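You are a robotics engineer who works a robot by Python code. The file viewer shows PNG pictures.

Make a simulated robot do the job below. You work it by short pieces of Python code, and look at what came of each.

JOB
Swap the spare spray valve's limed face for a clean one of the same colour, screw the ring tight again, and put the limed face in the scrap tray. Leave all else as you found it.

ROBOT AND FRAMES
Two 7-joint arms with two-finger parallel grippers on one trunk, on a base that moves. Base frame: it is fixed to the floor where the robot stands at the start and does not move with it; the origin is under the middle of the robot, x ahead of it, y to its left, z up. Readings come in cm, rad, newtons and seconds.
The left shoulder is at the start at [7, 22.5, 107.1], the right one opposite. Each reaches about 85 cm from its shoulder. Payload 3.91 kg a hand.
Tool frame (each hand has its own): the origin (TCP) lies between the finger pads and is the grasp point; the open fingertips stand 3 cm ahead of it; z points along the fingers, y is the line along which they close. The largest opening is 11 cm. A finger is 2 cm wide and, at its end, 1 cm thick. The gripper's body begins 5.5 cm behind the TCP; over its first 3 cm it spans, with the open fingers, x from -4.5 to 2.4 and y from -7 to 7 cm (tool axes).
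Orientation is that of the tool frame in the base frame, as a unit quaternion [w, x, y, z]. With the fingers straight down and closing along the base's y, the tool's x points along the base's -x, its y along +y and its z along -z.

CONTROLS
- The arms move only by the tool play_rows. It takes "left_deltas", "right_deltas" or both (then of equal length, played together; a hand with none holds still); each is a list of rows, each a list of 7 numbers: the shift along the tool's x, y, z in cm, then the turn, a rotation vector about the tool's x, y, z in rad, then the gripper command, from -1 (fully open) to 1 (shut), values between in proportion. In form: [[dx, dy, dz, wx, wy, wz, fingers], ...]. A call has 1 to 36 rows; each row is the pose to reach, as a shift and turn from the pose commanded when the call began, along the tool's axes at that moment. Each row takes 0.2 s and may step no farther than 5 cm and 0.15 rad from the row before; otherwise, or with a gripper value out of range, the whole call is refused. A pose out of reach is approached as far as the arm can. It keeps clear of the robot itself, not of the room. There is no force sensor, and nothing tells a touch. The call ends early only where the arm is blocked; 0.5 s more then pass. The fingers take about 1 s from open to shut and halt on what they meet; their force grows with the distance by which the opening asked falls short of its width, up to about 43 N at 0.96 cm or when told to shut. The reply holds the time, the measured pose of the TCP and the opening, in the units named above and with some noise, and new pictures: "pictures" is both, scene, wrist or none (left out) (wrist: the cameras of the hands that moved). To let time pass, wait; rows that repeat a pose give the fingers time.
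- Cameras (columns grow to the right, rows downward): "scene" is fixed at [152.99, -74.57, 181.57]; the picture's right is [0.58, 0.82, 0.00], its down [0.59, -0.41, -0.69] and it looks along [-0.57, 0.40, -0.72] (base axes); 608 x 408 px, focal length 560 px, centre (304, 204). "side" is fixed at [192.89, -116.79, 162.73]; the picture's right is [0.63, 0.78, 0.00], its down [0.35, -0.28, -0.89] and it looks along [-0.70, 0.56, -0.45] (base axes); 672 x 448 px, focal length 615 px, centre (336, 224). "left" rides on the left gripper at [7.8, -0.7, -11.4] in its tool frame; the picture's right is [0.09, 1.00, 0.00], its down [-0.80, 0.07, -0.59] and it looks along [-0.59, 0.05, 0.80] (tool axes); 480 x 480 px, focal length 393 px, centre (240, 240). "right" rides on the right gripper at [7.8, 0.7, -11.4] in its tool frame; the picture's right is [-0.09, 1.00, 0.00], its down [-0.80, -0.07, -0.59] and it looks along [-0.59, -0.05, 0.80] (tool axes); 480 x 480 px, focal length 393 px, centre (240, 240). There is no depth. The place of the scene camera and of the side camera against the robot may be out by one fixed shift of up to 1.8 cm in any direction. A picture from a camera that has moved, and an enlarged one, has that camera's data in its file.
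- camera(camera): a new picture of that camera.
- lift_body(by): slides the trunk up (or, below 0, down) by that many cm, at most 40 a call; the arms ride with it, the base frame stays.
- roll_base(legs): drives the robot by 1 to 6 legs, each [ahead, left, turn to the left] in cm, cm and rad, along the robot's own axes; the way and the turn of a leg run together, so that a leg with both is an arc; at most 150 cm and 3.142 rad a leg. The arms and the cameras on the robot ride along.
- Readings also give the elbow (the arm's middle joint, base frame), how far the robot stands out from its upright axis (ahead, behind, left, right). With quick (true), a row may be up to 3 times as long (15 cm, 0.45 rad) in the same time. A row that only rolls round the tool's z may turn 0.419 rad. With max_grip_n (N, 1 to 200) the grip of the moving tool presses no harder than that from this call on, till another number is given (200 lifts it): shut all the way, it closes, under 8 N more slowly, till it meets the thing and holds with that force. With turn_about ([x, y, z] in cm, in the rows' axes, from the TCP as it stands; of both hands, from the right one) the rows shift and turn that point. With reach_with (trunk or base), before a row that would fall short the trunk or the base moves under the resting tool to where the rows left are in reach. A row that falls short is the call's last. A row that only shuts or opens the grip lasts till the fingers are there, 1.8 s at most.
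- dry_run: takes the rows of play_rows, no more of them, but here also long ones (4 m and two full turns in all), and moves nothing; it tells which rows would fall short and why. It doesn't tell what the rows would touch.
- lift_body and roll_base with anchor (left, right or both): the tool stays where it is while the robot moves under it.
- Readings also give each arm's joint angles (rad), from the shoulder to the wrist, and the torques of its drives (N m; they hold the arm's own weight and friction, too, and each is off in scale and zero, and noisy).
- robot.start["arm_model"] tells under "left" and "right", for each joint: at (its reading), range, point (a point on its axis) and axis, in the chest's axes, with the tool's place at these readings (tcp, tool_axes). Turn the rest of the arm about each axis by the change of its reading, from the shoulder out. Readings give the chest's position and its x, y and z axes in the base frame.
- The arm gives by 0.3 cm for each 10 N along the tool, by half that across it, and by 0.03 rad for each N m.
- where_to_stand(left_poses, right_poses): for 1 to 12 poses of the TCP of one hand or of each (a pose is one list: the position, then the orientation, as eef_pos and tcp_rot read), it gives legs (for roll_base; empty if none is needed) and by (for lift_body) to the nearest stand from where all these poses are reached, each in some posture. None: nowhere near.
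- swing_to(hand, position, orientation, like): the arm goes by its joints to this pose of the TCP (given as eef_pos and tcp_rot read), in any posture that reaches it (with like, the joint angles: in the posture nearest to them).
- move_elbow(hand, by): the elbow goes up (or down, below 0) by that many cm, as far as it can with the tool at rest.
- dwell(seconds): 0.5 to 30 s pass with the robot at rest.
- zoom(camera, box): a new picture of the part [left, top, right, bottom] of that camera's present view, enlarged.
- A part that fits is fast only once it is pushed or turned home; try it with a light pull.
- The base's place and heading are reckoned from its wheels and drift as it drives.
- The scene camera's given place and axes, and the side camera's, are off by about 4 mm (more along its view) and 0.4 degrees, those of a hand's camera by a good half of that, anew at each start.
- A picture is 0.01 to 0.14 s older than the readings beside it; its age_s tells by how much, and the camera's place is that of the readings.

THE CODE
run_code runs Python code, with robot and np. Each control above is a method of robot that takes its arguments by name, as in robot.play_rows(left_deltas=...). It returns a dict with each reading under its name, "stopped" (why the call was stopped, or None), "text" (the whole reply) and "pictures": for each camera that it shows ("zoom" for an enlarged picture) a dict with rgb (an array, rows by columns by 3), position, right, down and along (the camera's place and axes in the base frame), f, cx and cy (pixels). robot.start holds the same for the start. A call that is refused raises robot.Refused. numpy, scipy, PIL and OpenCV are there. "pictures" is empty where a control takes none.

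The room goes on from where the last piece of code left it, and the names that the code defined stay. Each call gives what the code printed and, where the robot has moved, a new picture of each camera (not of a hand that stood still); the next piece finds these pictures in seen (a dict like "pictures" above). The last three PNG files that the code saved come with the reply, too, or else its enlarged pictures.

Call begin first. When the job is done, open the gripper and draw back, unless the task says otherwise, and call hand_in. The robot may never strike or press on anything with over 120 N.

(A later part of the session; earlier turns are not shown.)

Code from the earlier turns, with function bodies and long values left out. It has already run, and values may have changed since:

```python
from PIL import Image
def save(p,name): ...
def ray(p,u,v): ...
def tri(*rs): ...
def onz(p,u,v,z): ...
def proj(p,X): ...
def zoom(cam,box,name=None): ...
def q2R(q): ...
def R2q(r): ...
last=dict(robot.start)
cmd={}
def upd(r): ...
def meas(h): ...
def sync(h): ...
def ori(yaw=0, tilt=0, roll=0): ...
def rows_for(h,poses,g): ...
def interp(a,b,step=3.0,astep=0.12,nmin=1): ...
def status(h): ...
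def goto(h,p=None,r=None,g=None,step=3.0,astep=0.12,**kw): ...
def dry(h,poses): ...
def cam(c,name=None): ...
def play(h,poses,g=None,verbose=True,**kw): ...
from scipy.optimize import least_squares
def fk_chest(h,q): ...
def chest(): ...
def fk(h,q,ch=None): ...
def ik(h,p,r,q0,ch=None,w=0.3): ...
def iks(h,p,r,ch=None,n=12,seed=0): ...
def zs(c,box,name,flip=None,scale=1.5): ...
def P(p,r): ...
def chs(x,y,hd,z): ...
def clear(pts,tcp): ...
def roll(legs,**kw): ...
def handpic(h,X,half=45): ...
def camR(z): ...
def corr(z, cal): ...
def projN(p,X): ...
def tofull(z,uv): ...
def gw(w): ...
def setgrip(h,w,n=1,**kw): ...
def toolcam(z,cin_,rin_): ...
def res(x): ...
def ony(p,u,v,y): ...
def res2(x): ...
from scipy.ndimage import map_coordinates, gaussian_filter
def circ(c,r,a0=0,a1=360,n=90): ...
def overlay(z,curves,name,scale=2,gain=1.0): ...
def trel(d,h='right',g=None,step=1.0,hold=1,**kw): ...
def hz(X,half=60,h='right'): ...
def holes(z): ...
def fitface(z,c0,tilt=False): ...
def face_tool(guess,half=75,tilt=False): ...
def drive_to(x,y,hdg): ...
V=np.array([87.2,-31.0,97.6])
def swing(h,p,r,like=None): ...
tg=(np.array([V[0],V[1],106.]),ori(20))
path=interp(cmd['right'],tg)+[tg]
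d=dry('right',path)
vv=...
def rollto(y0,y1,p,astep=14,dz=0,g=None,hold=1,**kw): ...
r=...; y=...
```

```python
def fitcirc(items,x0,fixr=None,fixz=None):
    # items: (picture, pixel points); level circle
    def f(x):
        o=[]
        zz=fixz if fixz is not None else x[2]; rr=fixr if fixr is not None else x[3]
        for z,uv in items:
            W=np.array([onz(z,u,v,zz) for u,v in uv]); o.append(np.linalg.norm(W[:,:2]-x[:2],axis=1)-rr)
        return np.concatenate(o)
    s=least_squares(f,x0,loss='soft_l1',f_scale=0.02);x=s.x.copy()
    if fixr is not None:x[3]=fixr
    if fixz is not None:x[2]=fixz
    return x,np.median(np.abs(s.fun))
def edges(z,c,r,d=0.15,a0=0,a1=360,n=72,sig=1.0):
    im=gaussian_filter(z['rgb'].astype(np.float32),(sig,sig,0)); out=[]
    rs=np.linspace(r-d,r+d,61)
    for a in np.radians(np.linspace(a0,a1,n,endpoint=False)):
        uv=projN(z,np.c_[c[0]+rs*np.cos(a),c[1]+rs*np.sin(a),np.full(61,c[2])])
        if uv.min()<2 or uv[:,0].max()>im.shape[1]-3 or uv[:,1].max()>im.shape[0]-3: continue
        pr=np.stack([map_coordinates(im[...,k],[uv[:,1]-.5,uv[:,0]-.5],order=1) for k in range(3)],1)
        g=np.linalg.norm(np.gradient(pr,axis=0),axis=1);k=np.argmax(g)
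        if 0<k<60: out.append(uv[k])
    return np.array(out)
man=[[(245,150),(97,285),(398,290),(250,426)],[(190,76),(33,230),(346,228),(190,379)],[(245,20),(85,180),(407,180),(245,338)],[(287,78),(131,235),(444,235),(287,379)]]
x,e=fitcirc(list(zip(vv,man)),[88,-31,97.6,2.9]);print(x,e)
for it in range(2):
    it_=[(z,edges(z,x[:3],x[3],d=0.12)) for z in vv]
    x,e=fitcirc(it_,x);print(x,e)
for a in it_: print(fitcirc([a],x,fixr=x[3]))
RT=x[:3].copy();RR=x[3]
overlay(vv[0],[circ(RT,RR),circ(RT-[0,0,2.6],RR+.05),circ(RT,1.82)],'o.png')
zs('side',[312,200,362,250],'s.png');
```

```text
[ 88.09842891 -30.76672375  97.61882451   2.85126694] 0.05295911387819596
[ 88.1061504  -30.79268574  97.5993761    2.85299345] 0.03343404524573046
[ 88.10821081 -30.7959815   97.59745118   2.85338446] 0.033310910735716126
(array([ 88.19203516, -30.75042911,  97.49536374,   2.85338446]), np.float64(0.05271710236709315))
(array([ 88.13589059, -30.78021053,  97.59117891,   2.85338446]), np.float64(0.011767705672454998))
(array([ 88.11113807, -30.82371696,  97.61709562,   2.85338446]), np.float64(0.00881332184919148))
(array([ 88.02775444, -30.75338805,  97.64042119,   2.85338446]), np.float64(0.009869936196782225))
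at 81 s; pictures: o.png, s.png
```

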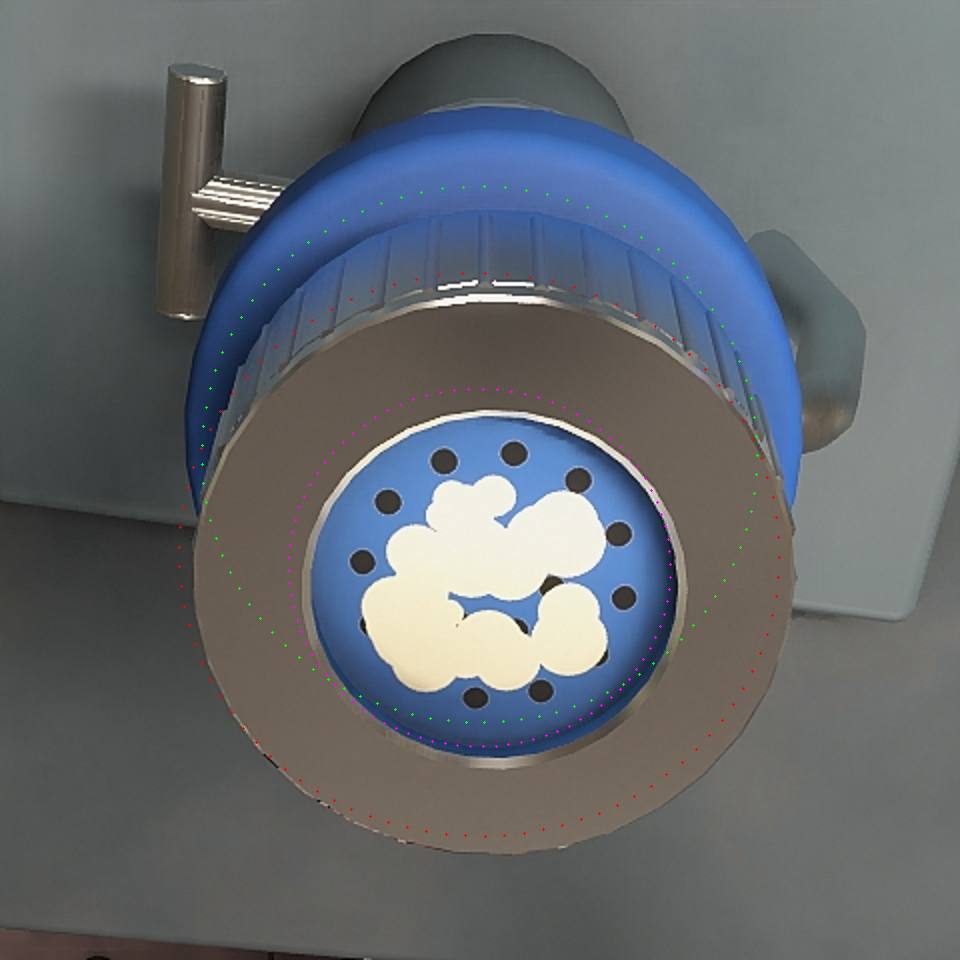

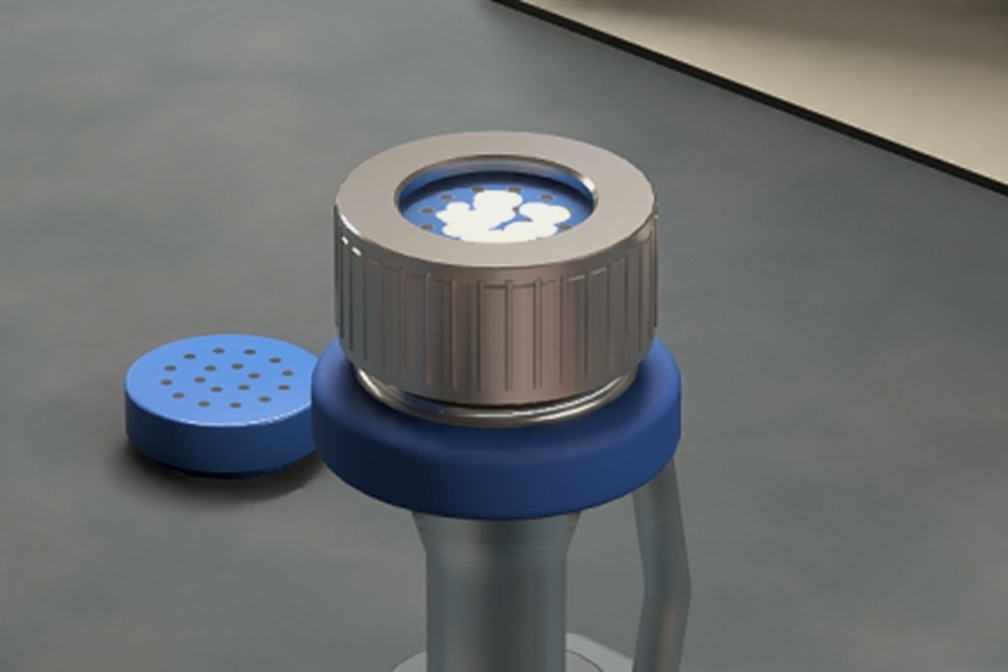

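```python
ref_side=zs('side',[285,185,397,260],'s0.png')
zs('side',[304,220,328,240],'s.png')
ref_scene=zs('scene',[235,195,350,305],'s2.png')
ref_ring=zoom('side',[280,190,392,265])
```

```text
at 81 s; pictures: s0.png, s.png, s2.png
```

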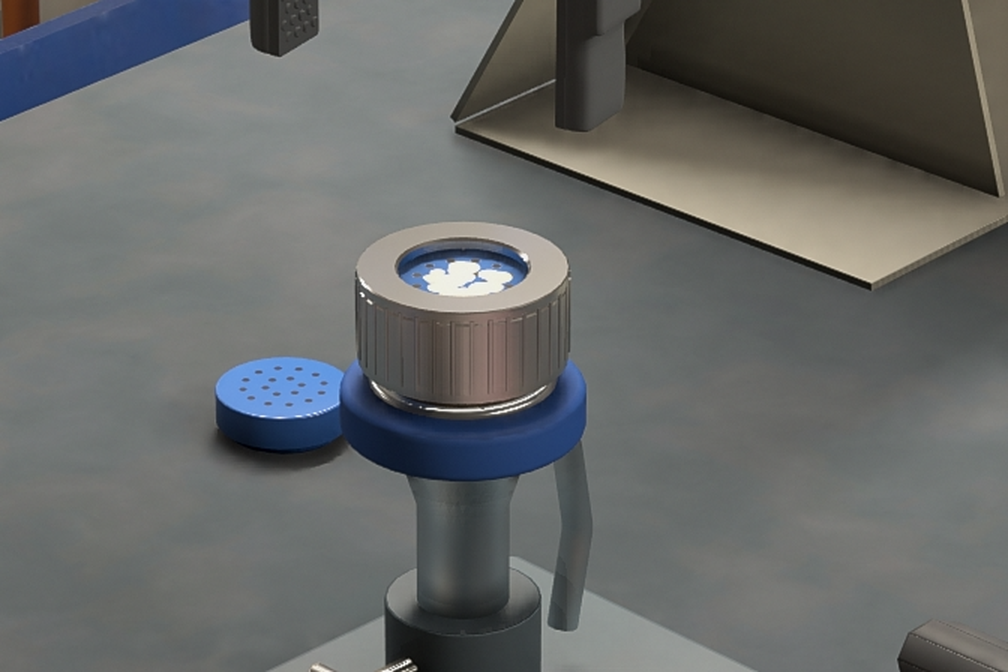

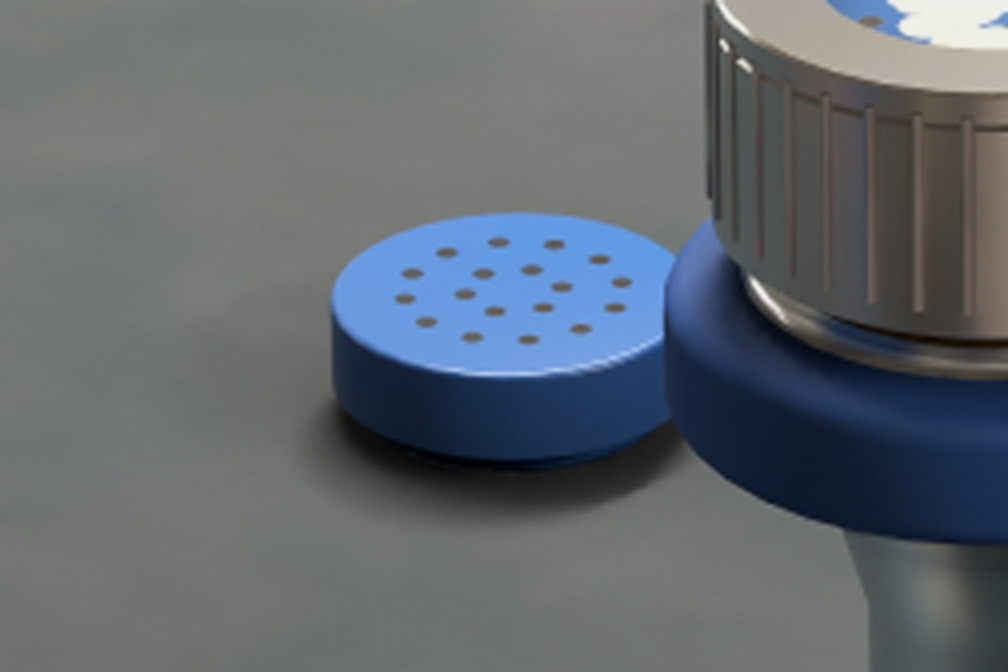

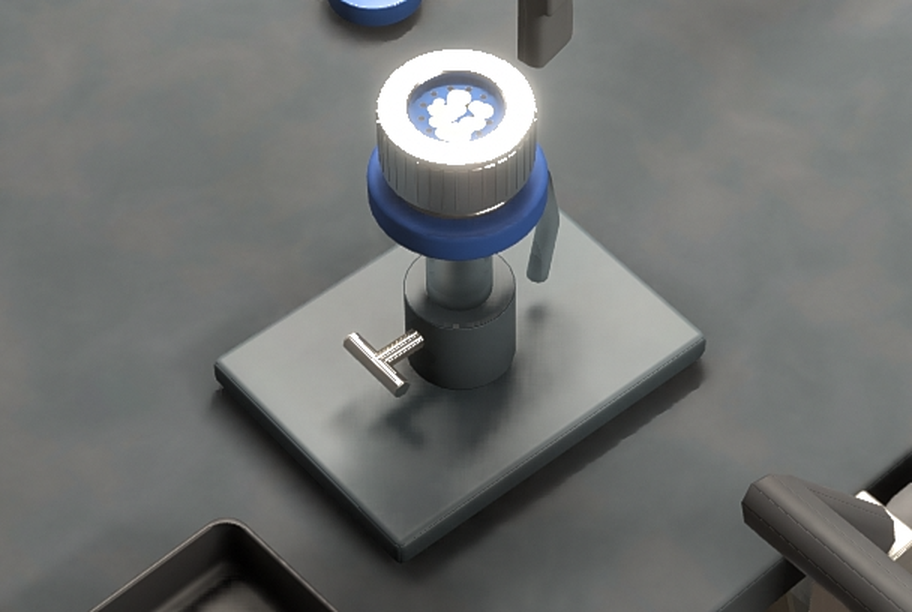

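```python
RT=np.array([88.09,-30.79,97.61])
def ring_tool(guess,half=110,r0=None,show=None,d=0.2):
    p,r=meas('right'); c=p+r.apply(guess); z=hz(c,half=half); x=np.r_[c,r0 or RR]
    for dd in(d*1.5,d,0.08):
        uv=edges(z,x[:3],x[3],d=dd); x,e=fitcirc([(z,uv)],x,fixr=x[3])
    t=r.inv().apply(x[:3]-p); print('ring in tool',t.round(3),'world',x[:3].round(2),'res',round(e,3),len(uv))
    if show: overlay(z,[circ(x[:3],x[3])],show)
    return t,z
r=rollto(290,-20,[RT[0],RT[1],106.],astep=20)
goto('right',[RT[0],RT[1],102.],step=1.5);play('right',[cmd['right']]*2)
t,z=ring_tool([0,0,4.4])
goto('right',[RT[0],RT[1],98.4],step=0.8);r=play('right',[cmd['right']]*2)
t,z=ring_tool([0,0,0.8],show='o.png')
print(r['text'])
```

```text
Traceback (most recent call last):
  File "code34", line 10, in <module>
    r=rollto(290,-20,[RT[0],RT[1],106.],astep=20)
  File "code31", line 13, in rollto
    r=play('right',poses[i:j],g,verbose=False,**kw)
  File "code4", line 8, in play
    r=upd(robot.play_rows(**{h+'_deltas':rows_for(h,ch,gg)},**kw))
          ~~~~~~~~~~~~~~~^^^^^^^^^^^^^^^^^^^^^^^^^^^^^^^^^^^^^^^^
Refused: row 1 steps farther than a row can; nothing moved
at 81 s; pictures: scene, side
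```

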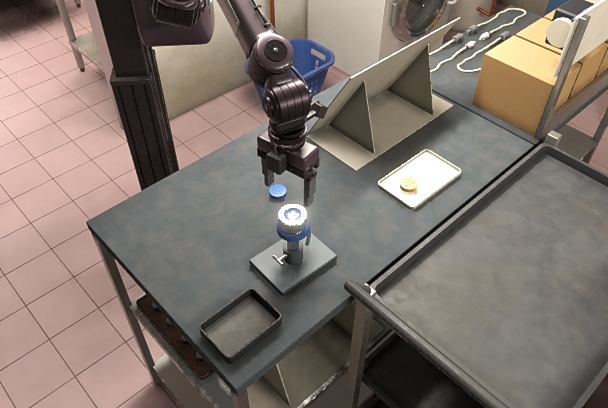

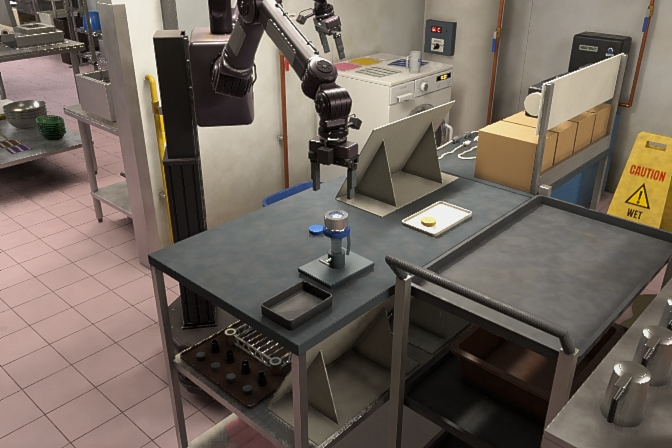

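```python
goto('right',[RT[0],RT[1],106.])
r=rollto(290,-20,[RT[0],RT[1],106.],astep=20)
goto('right',[RT[0],RT[1],102.],step=1.5);play('right',[cmd['right']]*2)
t,z=ring_tool([0,0,4.4])
if np.abs(t[:2]).max()<0.5:
    goto('right',[RT[0],RT[1],98.4],step=0.8);r=play('right',[cmd['right']]*2)
    t,z=ring_tool([0,0,0.8],show='o.png')
print(r['text'])
```

```text
right t 82.2 pos [ 88.   -30.66 105.99] err [-0.09  0.13 -0.01] rerr [-0.003  0.002 -0.001] w 8.51 
   q [-0.307, 2.529, -0.988, 1.477, -0.093, 0.988, -2.018] tau [5.42, 14.51, 0.32, -7.09, -0.03, 0.01, 0.01] stopped None
right t 86.3 pos [ 88.22 -30.8  105.98] err [ 0.13 -0.01 -0.02] rerr [-0.001  0.006 -0.003] w 8.51 
   q [0.023, 2.145, -0.557, 1.267, -1.251, 0.703, 2.642] tau [4.44, 16.63, 3.9, -5.08, -0.08, 0.05, -0.09] stopped None
right t 87.4 pos [ 88.35 -30.83 101.87] err [ 0.26 -0.04 -0.13] rerr [-0.001  0.004  0.003] w 8.51 
   q [0.047, 2.068, -0.583, 1.288, -1.204, 0.623, 2.669] tau [4.15, 16.94, 4.36, -4.77, -0.05, 0.12, -0.03] stopped None
right t 88.5 pos [ 88.3  -30.82 101.83] err [ 0.21 -0.03 -0.17] rerr [-0.003  0.007  0.005] w 8.51 
   q [0.051, 2.068, -0.586, 1.292, -1.203, 0.621, 2.67] tau [4.39, 16.82, 3.99, -4.44, 0.0, 0.05, -0.06] stopped None
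ring in tool [-0.018  0.082  4.393] world [ 88.32 -30.76  97.44] res 0.01 69
right t 89.9 pos [ 88.09 -30.77  98.44] err [0.   0.02 0.04] rerr [-0.003  0.007  0.005] w 8.51 
   q [0.063, 2.002, -0.613, 1.3, -1.161, 0.559, 2.693] tau [4.36, 16.87, 4.1, -4.08, 0.0, 0.06, 0.03] stopped None
right t 90.3 pos [ 88.07 -30.75  98.47] err [-0.02  0.04  0.07] rerr [-0.001  0.004  0.005] w 8.51 
   q [0.065, 2.002, -0.613, 1.3, -1.161, 0.559, 2.693] tau [3.81, 17.45, 4.3, -4.67, -0.05, 0.13, -0.03] stopped None
ring in tool [-0.109  0.037  0.919] world [ 88.18 -30.75  97.55] res 0.007 70
clock: 90.3
left_eef_pos: [24.99, 17.0, 123.06]
left_tcp_rot: [0.107, -0.622, 0.771, 0.085]
left_grip_width: 10.99
left_joint angles: [2.878, 0.347, -2.149, 1.934, -1.175, 0.836, -3.009]
left_joint torques: [6.62, 2.13, 2.6, -5.15, 0.04, -0.07, 0.12]
left_elbow: [-7.18, 3.98, 148.47]
right_eef_pos: [88.07, -30.75, 98.47]
right_tcp_rot: [-0.002, 0.171, 0.985, -0.001]
right_grip_width: 8.51
right_joint angles: [0.065, 2.002, -0.613, 1.3, -1.161, 0.559, 2.693]
right_joint torques: [3.81, 17.45, 4.3, -4.67, -0.05, 0.13, -0.03]
right_elbow: [61.52, -40.82, 132.45]
right joints allow a turn about the tool's z of: [0.349, -6.283]
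trunk travel left (down, up): [-70.6, 23.4]
robot x, y, heading: [12.88, -24.49, 1.08]
stands out: [45.4, 26.5, 38.0, 74.2]
chest position: [13.39, -24.19, 121.11]
chest axes: [[0.4703, 0.8825, -0.0026], [-0.8825, 0.4703, 0.0023], [0.0032, 0.0012, 1.0]]
at 90 s; pictures: scene, right, side, o.png
```

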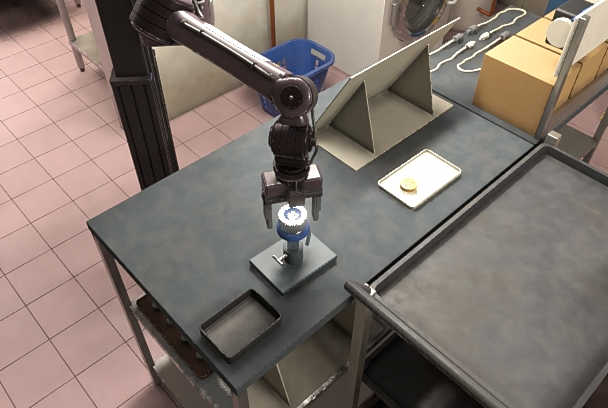

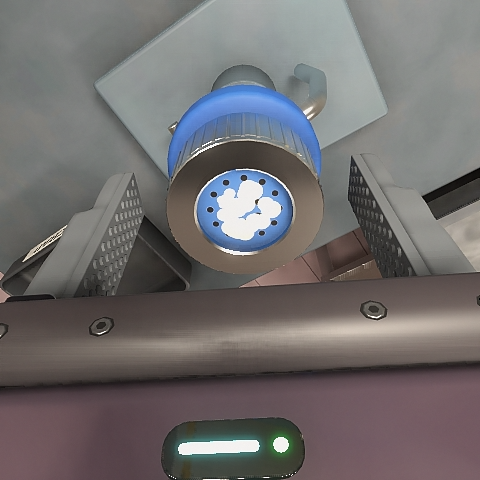

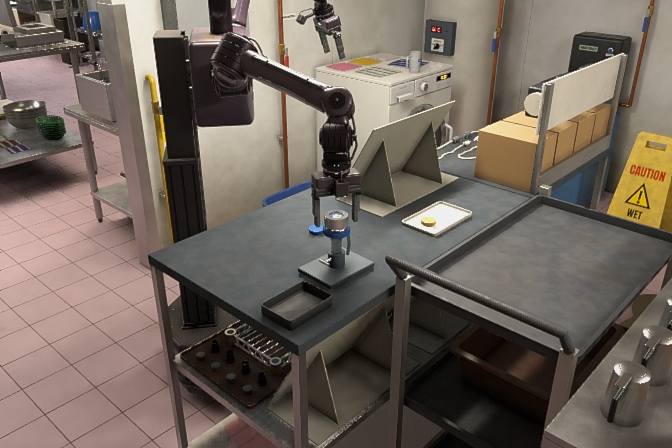

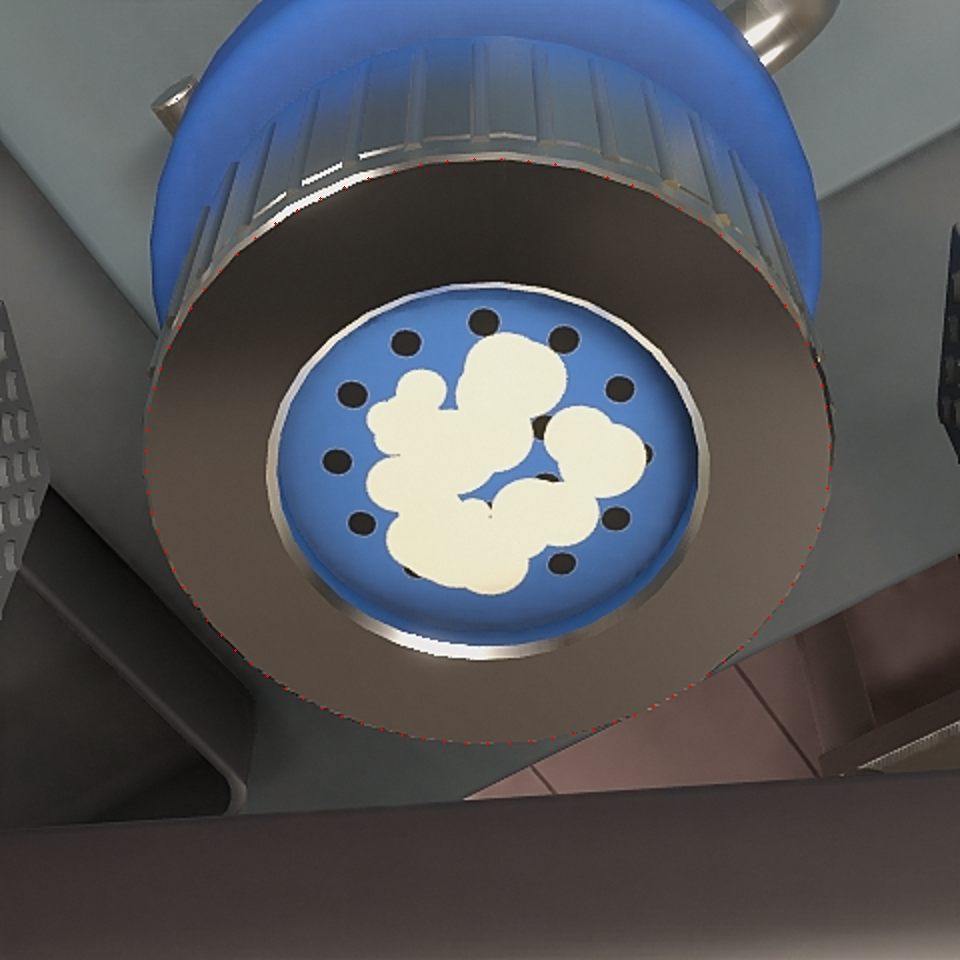

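```python
AX=np.array([88.16,-30.77])
goto('right',[AX[0],AX[1],98.4])
play('right',[cmd['right']]*2,g=1.0,max_grip_n=200)
t0,z0=ring_tool([0,0,0.85])
pl0=zoom('scene',[235,195,350,305])
r=rollto(-20,-5,[AX[0],AX[1],98.4],astep=3,hold=2)
t,z=ring_tool([0,0,0.85])
pl1=zoom('scene',[235,195,350,305])
Image.fromarray(np.vstack([np.hstack([pl0['rgb'],pl1['rgb']]),np.pad(np.hstack([z0['rgb'],z['rgb']]),((0,0),(128,128),(0,0)))])).save('o.png')
```

```text
right t 90.8 pos [ 88.14 -30.72  98.47] err [-0.02  0.05  0.07] rerr [-0.003  0.007  0.005] w 8.51 
   q [0.058, 2.002, -0.607, 1.297, -1.161, 0.559, 2.693] tau [3.84, 16.69, 4.37, -4.63, -0.16, 0.16, -0.07] stopped None
right t 92.1 pos [ 88.12 -30.71  98.39] err [-0.04  0.06 -0.01] rerr [ 0.002 -0.    -0.001] w 5.75 
   q [0.066, 2.011, -0.627, 1.314, -1.138, 0.56, 2.716] tau [3.42, 16.89, 4.02, -4.76, -0.29, 0.09, -0.09] stopped None
ring in tool [-0.111 -0.012  0.87 ] world [ 88.22 -30.76  97.52] res 0.012 69
right t 93.6 pos [ 88.12 -30.71  98.4 ] err [-0.04  0.06  0.  ] rerr [ 0.     0.002 -0.007] w 5.75 
   q [0.026, 2.039, -0.635, 1.325, -1.086, 0.595, 2.489] tau [4.41, 17.23, 4.07, -4.86, 0.27, -0.07, -0.31] stopped None
ring in tool [-0.113 -0.02   0.875] world [ 88.23 -30.74  97.53] res 0.01 71
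at 94 s; pictures: scene, right, side, o.png
```

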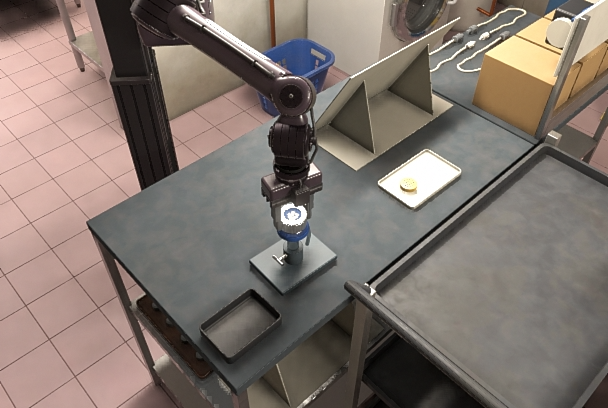

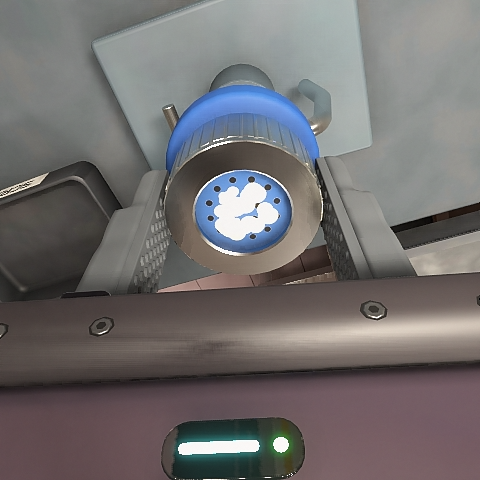

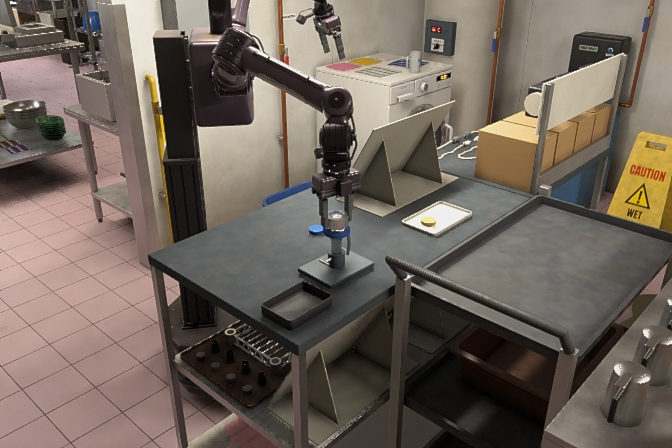

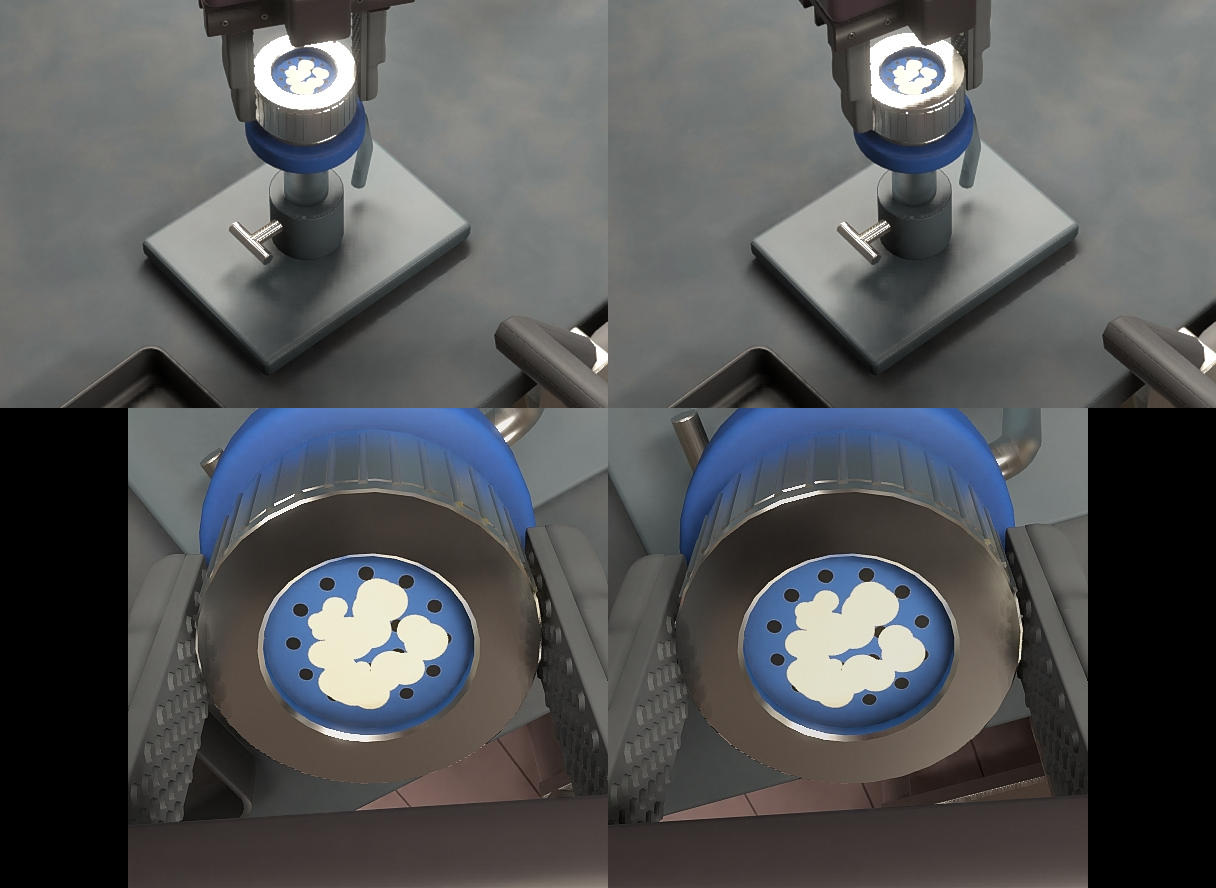

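```python
yaw=-5; zc=98.4; log=[]
for y1 in (70,160,250):
    dz=0.3*(y1-yaw)/360
    r=rollto(yaw,y1,[AX[0],AX[1],zc],astep=8,dz=dz,hold=2); yaw=y1; zc+=dz
    t,z=ring_tool([0,0,0.85]); log.append((yaw,zc,last['right_eef_pos'][2],t[2]))
    if r.get('bad') or abs(last['right_eef_pos'][2]-zc)>0.35: break
print(log)
zs('side',[305,195,372,245],'s.png');
```

```text
right t 96.1 pos [ 88.14 -30.73  98.44] err [-0.02  0.04 -0.02] rerr [0.002 0.001 0.005] w 5.75 
   q [-0.162, 2.222, -0.761, 1.419, -0.681, 0.761, 1.433] tau [4.91, 17.38, 2.06, -6.34, -0.42, -0.01, 0.03] stopped None
ring in tool [-0.091 -0.015  0.841] world [ 88.18 -30.65  97.6 ] res 0.016 72
right t 99.0 pos [ 88.17 -30.7   98.61] err [0.01 0.07 0.07] rerr [ 0.     0.002 -0.001] w 5.75 
   q [-0.379, 2.389, -0.922, 1.471, -0.133, 0.841, 0.222] tau [4.81, 13.93, -0.15, -6.01, -0.44, 0.24, -0.03] stopped None
ring in tool [-0.113 -0.012  0.873] world [ 88.07 -30.65  97.74] res 0.007 71
right t 101.9 pos [ 88.15 -30.67  98.66] err [-0.01  0.1   0.05] rerr [-0.    -0.003  0.004] w 5.75 
   q [-0.628, 2.503, -1.091, 1.454, 0.452, 0.808, -0.977] tau [5.58, 12.22, -2.4, -6.61, -0.39, 0.34, -0.06] stopped None
ring in tool [-0.107 -0.013  0.861] world [ 88.1  -30.77  97.8 ] res 0.012 71
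[(70, 98.4625, 98.44, np.float64(0.840768771836485)), (160, 98.53750000000001, 98.61, np.float64(0.8727072431810837)), (250, 98.61250000000001, 98.66, np.float64(0.8612679154470297))]
at 102 s; pictures: scene, right, side, s.png
```

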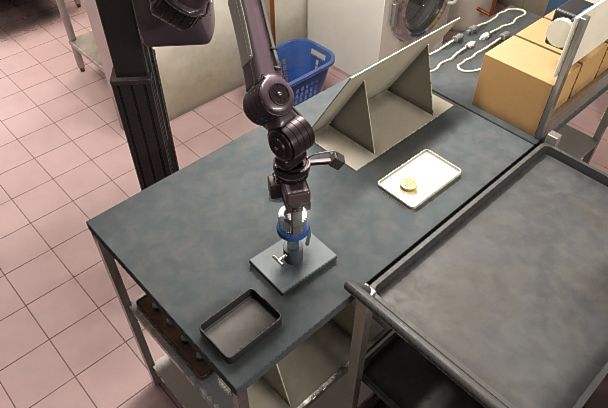

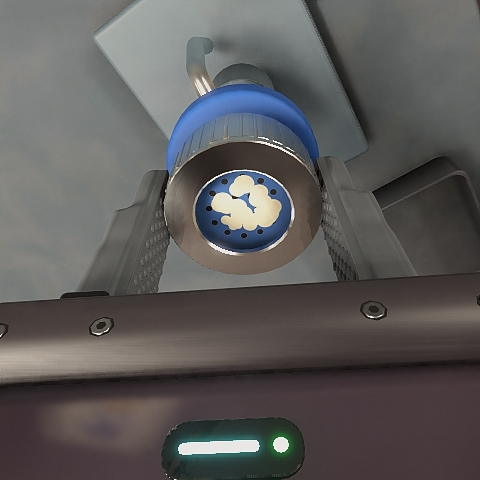

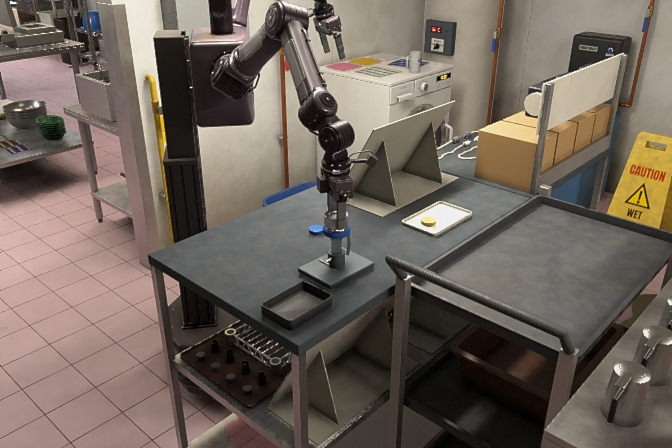

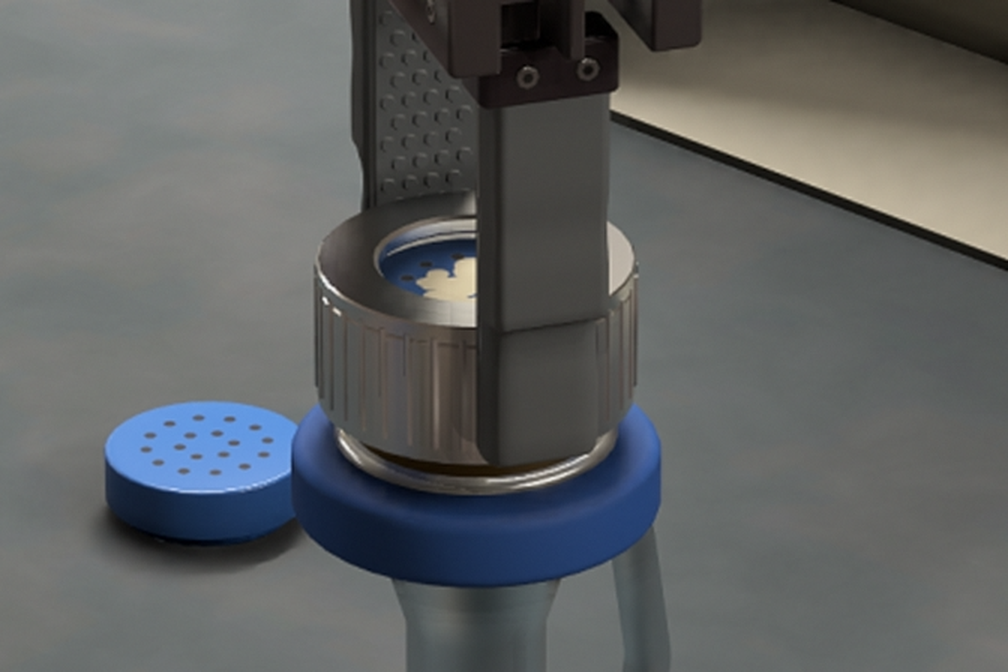

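```python
zc=98.68; goto('right',[AX[0],AX[1],zc],verbose=False)
poses=[(np.array([AX[0],AX[1],zc+0.09*k/12]),ori(250+7.5*k)) for k in range(1,13)]
d=dry('right',poses)
if 'fall short' not in d['text']:
    r=rollto(250,340,[AX[0],AX[1],zc],astep=8,dz=0.09,hold=2); yaw=340; zc+=0.09
t,z=ring_tool([0,0,0.85])
def pull(dz=0.3):
    z0=last['right_eef_pos'][2];p0,r0=cmd['right']
    play('right',[(p0+[0,0,dz/2],r0)]+[(p0+[0,0,dz],r0)]*3); z1=last['right_eef_pos'][2]
    print('pull: rose',round(z1-z0,2),'of',dz); return z1-z0
pull(0.3)
t,z=ring_tool([0,0,0.85])
zs('side',[305,195,372,245],'s.png');
```

```text
every row is in reach
right t 105.3 pos [ 88.14 -30.74  98.7 ] err [-0.02  0.03 -0.07] rerr [0.    0.002 0.001] w 5.75 
   q [-0.813, 2.543, -1.203, 1.398, 0.808, 0.726, -2.314] tau [6.94, 11.63, -3.49, -7.39, -0.17, 0.06, 0.0] stopped None
ring in tool [-0.114 -0.016  0.874] world [ 88.24 -30.79  97.83] res 0.011 70
right t 106.2 pos [ 88.14 -30.74  98.7 ] err [-0.02  0.03 -0.37] rerr [0.    0.002 0.001] w 5.75 
   q [-0.812, 2.548, -1.208, 1.405, 0.812, 0.723, -2.316] tau [8.22, 13.21, -4.91, -8.65, -0.45, 0.19, 0.0] stopped None
pull: rose 0.0 of 0.3
ring in tool [-0.114 -0.016  0.874] world [ 88.24 -30.79  97.83] res 0.01 70
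at 106 s; pictures: scene, right, side, s.png
```

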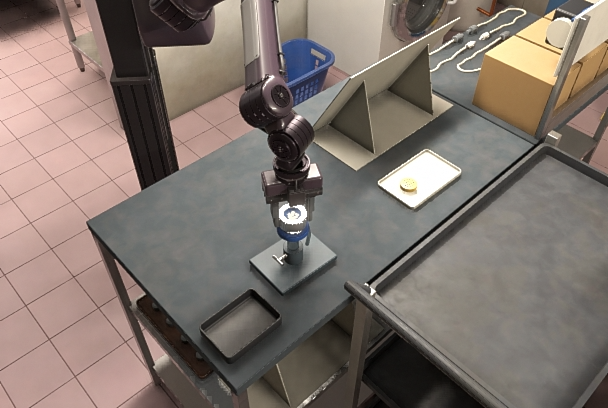

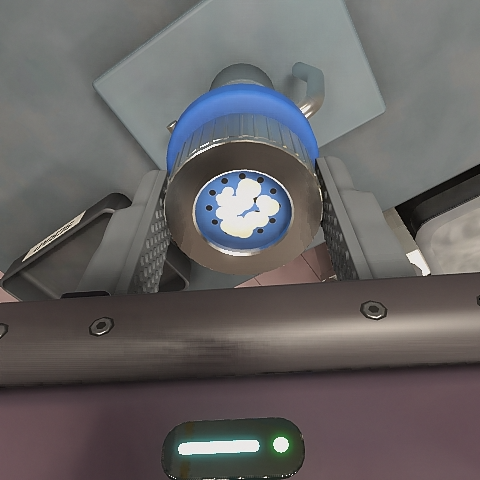

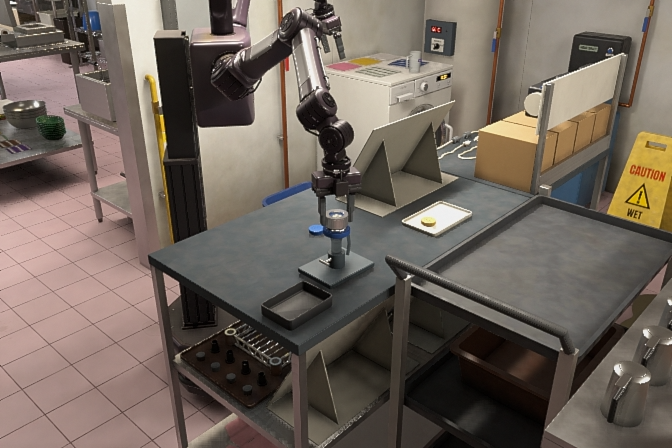

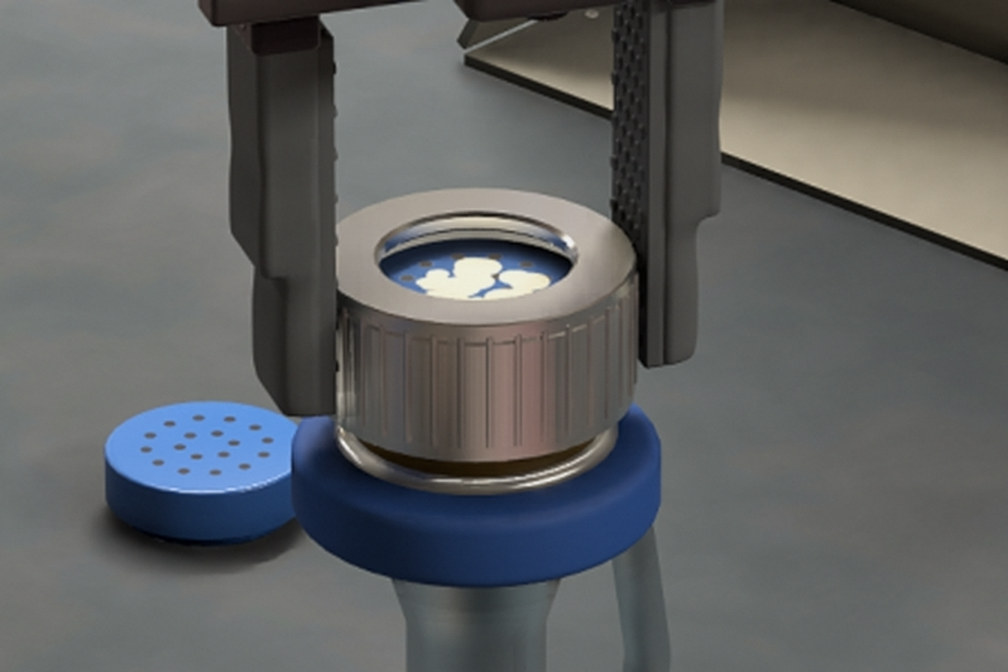

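```python
zc=98.7; goto('right',[AX[0],AX[1],zc],verbose=False)
setgrip('right',8.0,n=2,verbose=False)
r=rollto(340,-20,[AX[0],AX[1],zc],astep=20,hold=2); yaw=-20
t,z=ring_tool([0,0,0.85])
play('right',[cmd['right']]*2,g=1.0)
t,z=ring_tool([0,0,0.85])
total=360
def unscrew(y_end,stepdeg=45,bias=0.18):
    global yaw,zc,total
    goto('right',[AX[0],AX[1],zc+bias],verbose=False)
    while yaw<y_end:
        y1=min(yaw+stepdeg,y_end);dz=0.3*(y1-yaw)/360
        r=rollto(yaw,y1,[AX[0],AX[1],zc+bias],astep=8,dz=dz,hold=1); total+=y1-yaw; yaw=y1; zc+=dz
        e=last['right_eef_pos'][2]-zc; print('total',total,'z above thread',round(e,2))
        if r.get('bad') or e>bias*0.7: return e
unscrew(340)
```

```text
right t 113.3 pos [ 88.23 -30.84  98.63] err [ 0.07 -0.07 -0.07] rerr [-0.001  0.006  0.001] w 8.03 
   q [0.148, 1.93, -0.579, 1.257, -1.281, 0.469, 2.625] tau [4.22, 17.63, 4.5, -3.91, -0.01, 0.17, -0.07] stopped None
ring in tool [-0.017  0.076  0.933] world [ 88.27 -30.78  97.7 ] res 0.009 71
right t 114.5 pos [ 88.18 -30.62  98.69] err [ 0.02  0.15 -0.01] rerr [0.002 0.002 0.001] w 5.71 
   q [0.166, 1.934, -0.593, 1.265, -1.274, 0.464, 2.628] tau [3.33, 16.06, 3.77, -3.72, -0.24, -0.04, 0.01] stopped None
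ring in tool [-0.051 -0.017  1.05 ] world [ 88.22 -30.65  97.64] res 0.012 69
right t 116.6 pos [ 88.18 -30.58  98.72] err [ 0.02  0.19 -0.2 ] rerr [ 0.004  0.001 -0.001] w 5.71 
   q [0.052, 2.042, -0.639, 1.326, -1.108, 0.593, 1.948] tau [3.66, 19.57, 3.73, -5.57, -0.85, -0.13, -0.11] stopped None
total 405 z above thread -0.02
right t 118.2 pos [ 88.2  -30.61  98.9 ] err [ 0.04  0.16 -0.05] rerr [-0.001  0.002  0.001] w 5.71 
   q [-0.054, 2.135, -0.689, 1.374, -0.922, 0.691, 1.281] tau [4.84, 20.07, 3.53, -6.81, -0.36, -0.05, -0.08] stopped None
total 450 z above thread 0.13
right t 119.8 pos [ 88.16 -30.61  98.93] err [ 0.    0.16 -0.06] rerr [0.001 0.002 0.   ] w 5.71 
   q [-0.166, 2.241, -0.77, 1.426, -0.661, 0.775, 0.663] tau [4.56, 18.64, 1.98, -7.39, -0.39, -0.06, -0.08] stopped None
total 495 z above thread 0.12
right t 121.4 pos [ 88.15 -30.68  98.82] err [-0.01  0.09 -0.21] rerr [-0.002  0.002  0.001] w 5.71 
   q [-0.267, 2.328, -0.848, 1.461, -0.401, 0.824, 0.045] tau [5.05, 17.69, 1.15, -7.67, -0.33, 0.09, -0.09] stopped None
total 540 z above thread -0.03
right t 122.9 pos [ 88.15 -30.72  98.85] err [-0.01  0.05 -0.22] rerr [-0.002  0.002  0.001] w 5.71 
   q [-0.384, 2.412, -0.939, 1.482, -0.094, 0.846, -0.541] tau [5.92, 17.48, -0.59, -8.7, -0.4, 0.11, -0.09] stopped None
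total 585 z above thread -0.04
right t 124.4 pos [ 88.1  -30.68  99.05] err [-0.06  0.09 -0.05] rerr [-0.003  0.    -0.004] w 5.71 
   q [-0.503, 2.468, -1.018, 1.477, 0.188, 0.843, -1.141] tau [6.15, 15.5, -0.92, -8.69, -0.03, -0.02, -0.09] stopped None
total 630 z above thread 0.13
right t 125.8 pos [ 88.14 -30.68  99.08] err [-0.02  0.09 -0.06] rerr [-0.    -0.    -0.004] w 5.71 
   q [-0.644, 2.517, -1.114, 1.452, 0.504, 0.805, -1.723] tau [6.77, 14.22, -3.02, -8.99, -0.25, 0.12, -0.08] stopped None
total 675 z above thread 0.12
right t 127.4 pos [ 88.18 -30.71  99.01] err [ 0.02  0.06 -0.17] rerr [ 0.002 -0.    -0.003] w 5.71 
   q [-0.778, 2.545, -1.196, 1.41, 0.766, 0.744, -2.34] tau [7.1, 13.02, -4.0, -7.95, -0.25, 0.16, -0.1] stopped None
total 720 z above thread 0.01
at 127 s; pictures: scene, right, side, 201_zoom.png, 203_zoom.png
```

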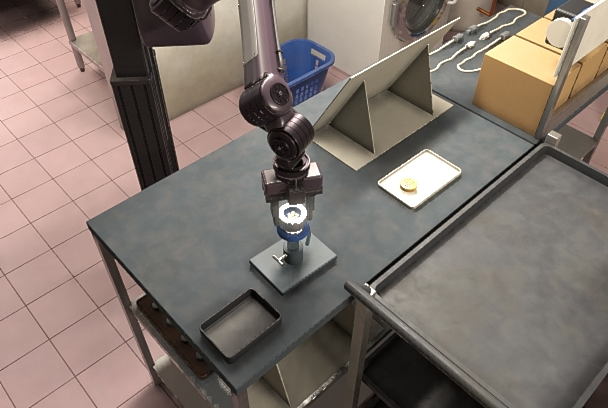

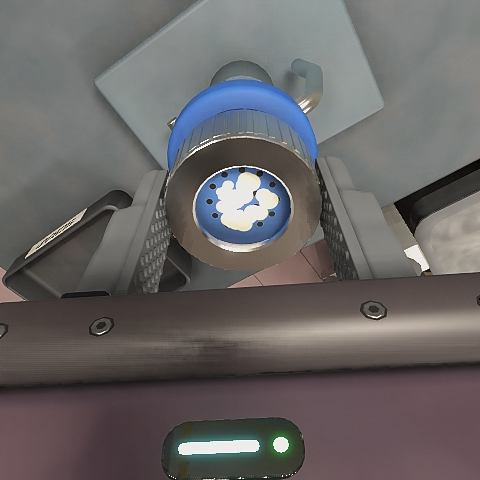

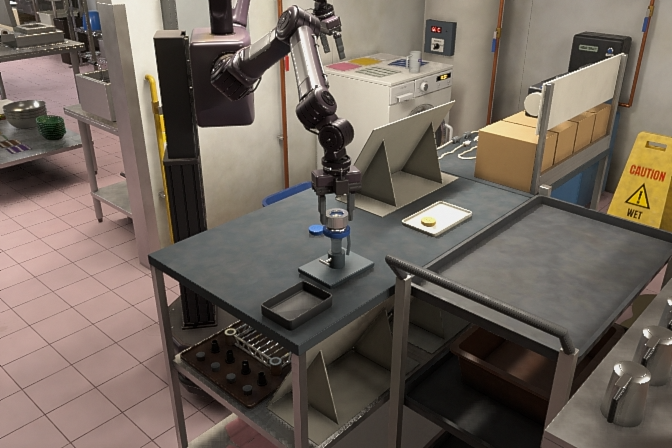

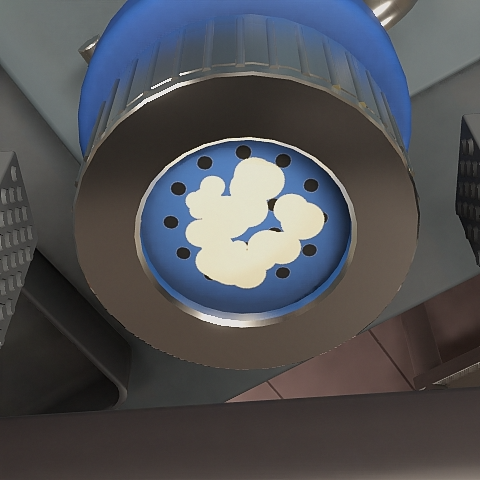

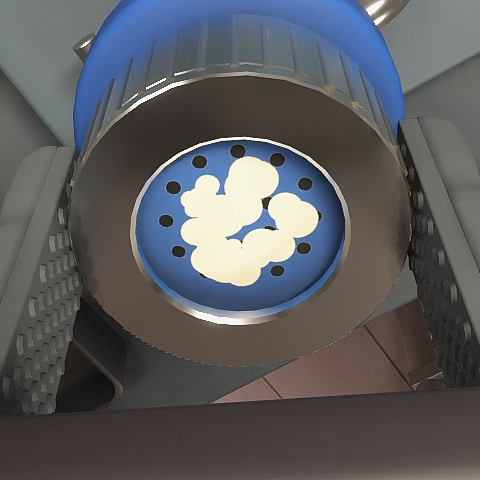

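```python
t,z=ring_tool([0,0,1.0])
a=zoom('side',[305,195,372,245])
pull(0.25)
t,z=ring_tool([0,0,1.0])
b=zoom('side',[305,195,372,245])
Image.fromarray(np.hstack([a['rgb'][:,100:560],b['rgb'][:,100:560]])).save('s.png')
```

```text
ring in tool [-0.048 -0.015  1.047] world [ 88.22 -30.74  97.96] res 0.01 68
right t 128.2 pos [ 88.18 -30.71  99.01] err [ 0.02  0.06 -0.42] rerr [ 0.002 -0.    -0.003] w 5.71 
   q [-0.777, 2.548, -1.199, 1.415, 0.768, 0.742, -2.342] tau [8.33, 14.62, -5.08, -9.17, -0.48, 0.23, -0.06] stopped None
pull: rose 0.0 of 0.25
ring in tool [-0.047 -0.014  1.047] world [ 88.22 -30.74  97.96] res 0.009 68
at 128 s; pictures: scene, side, s.png
```

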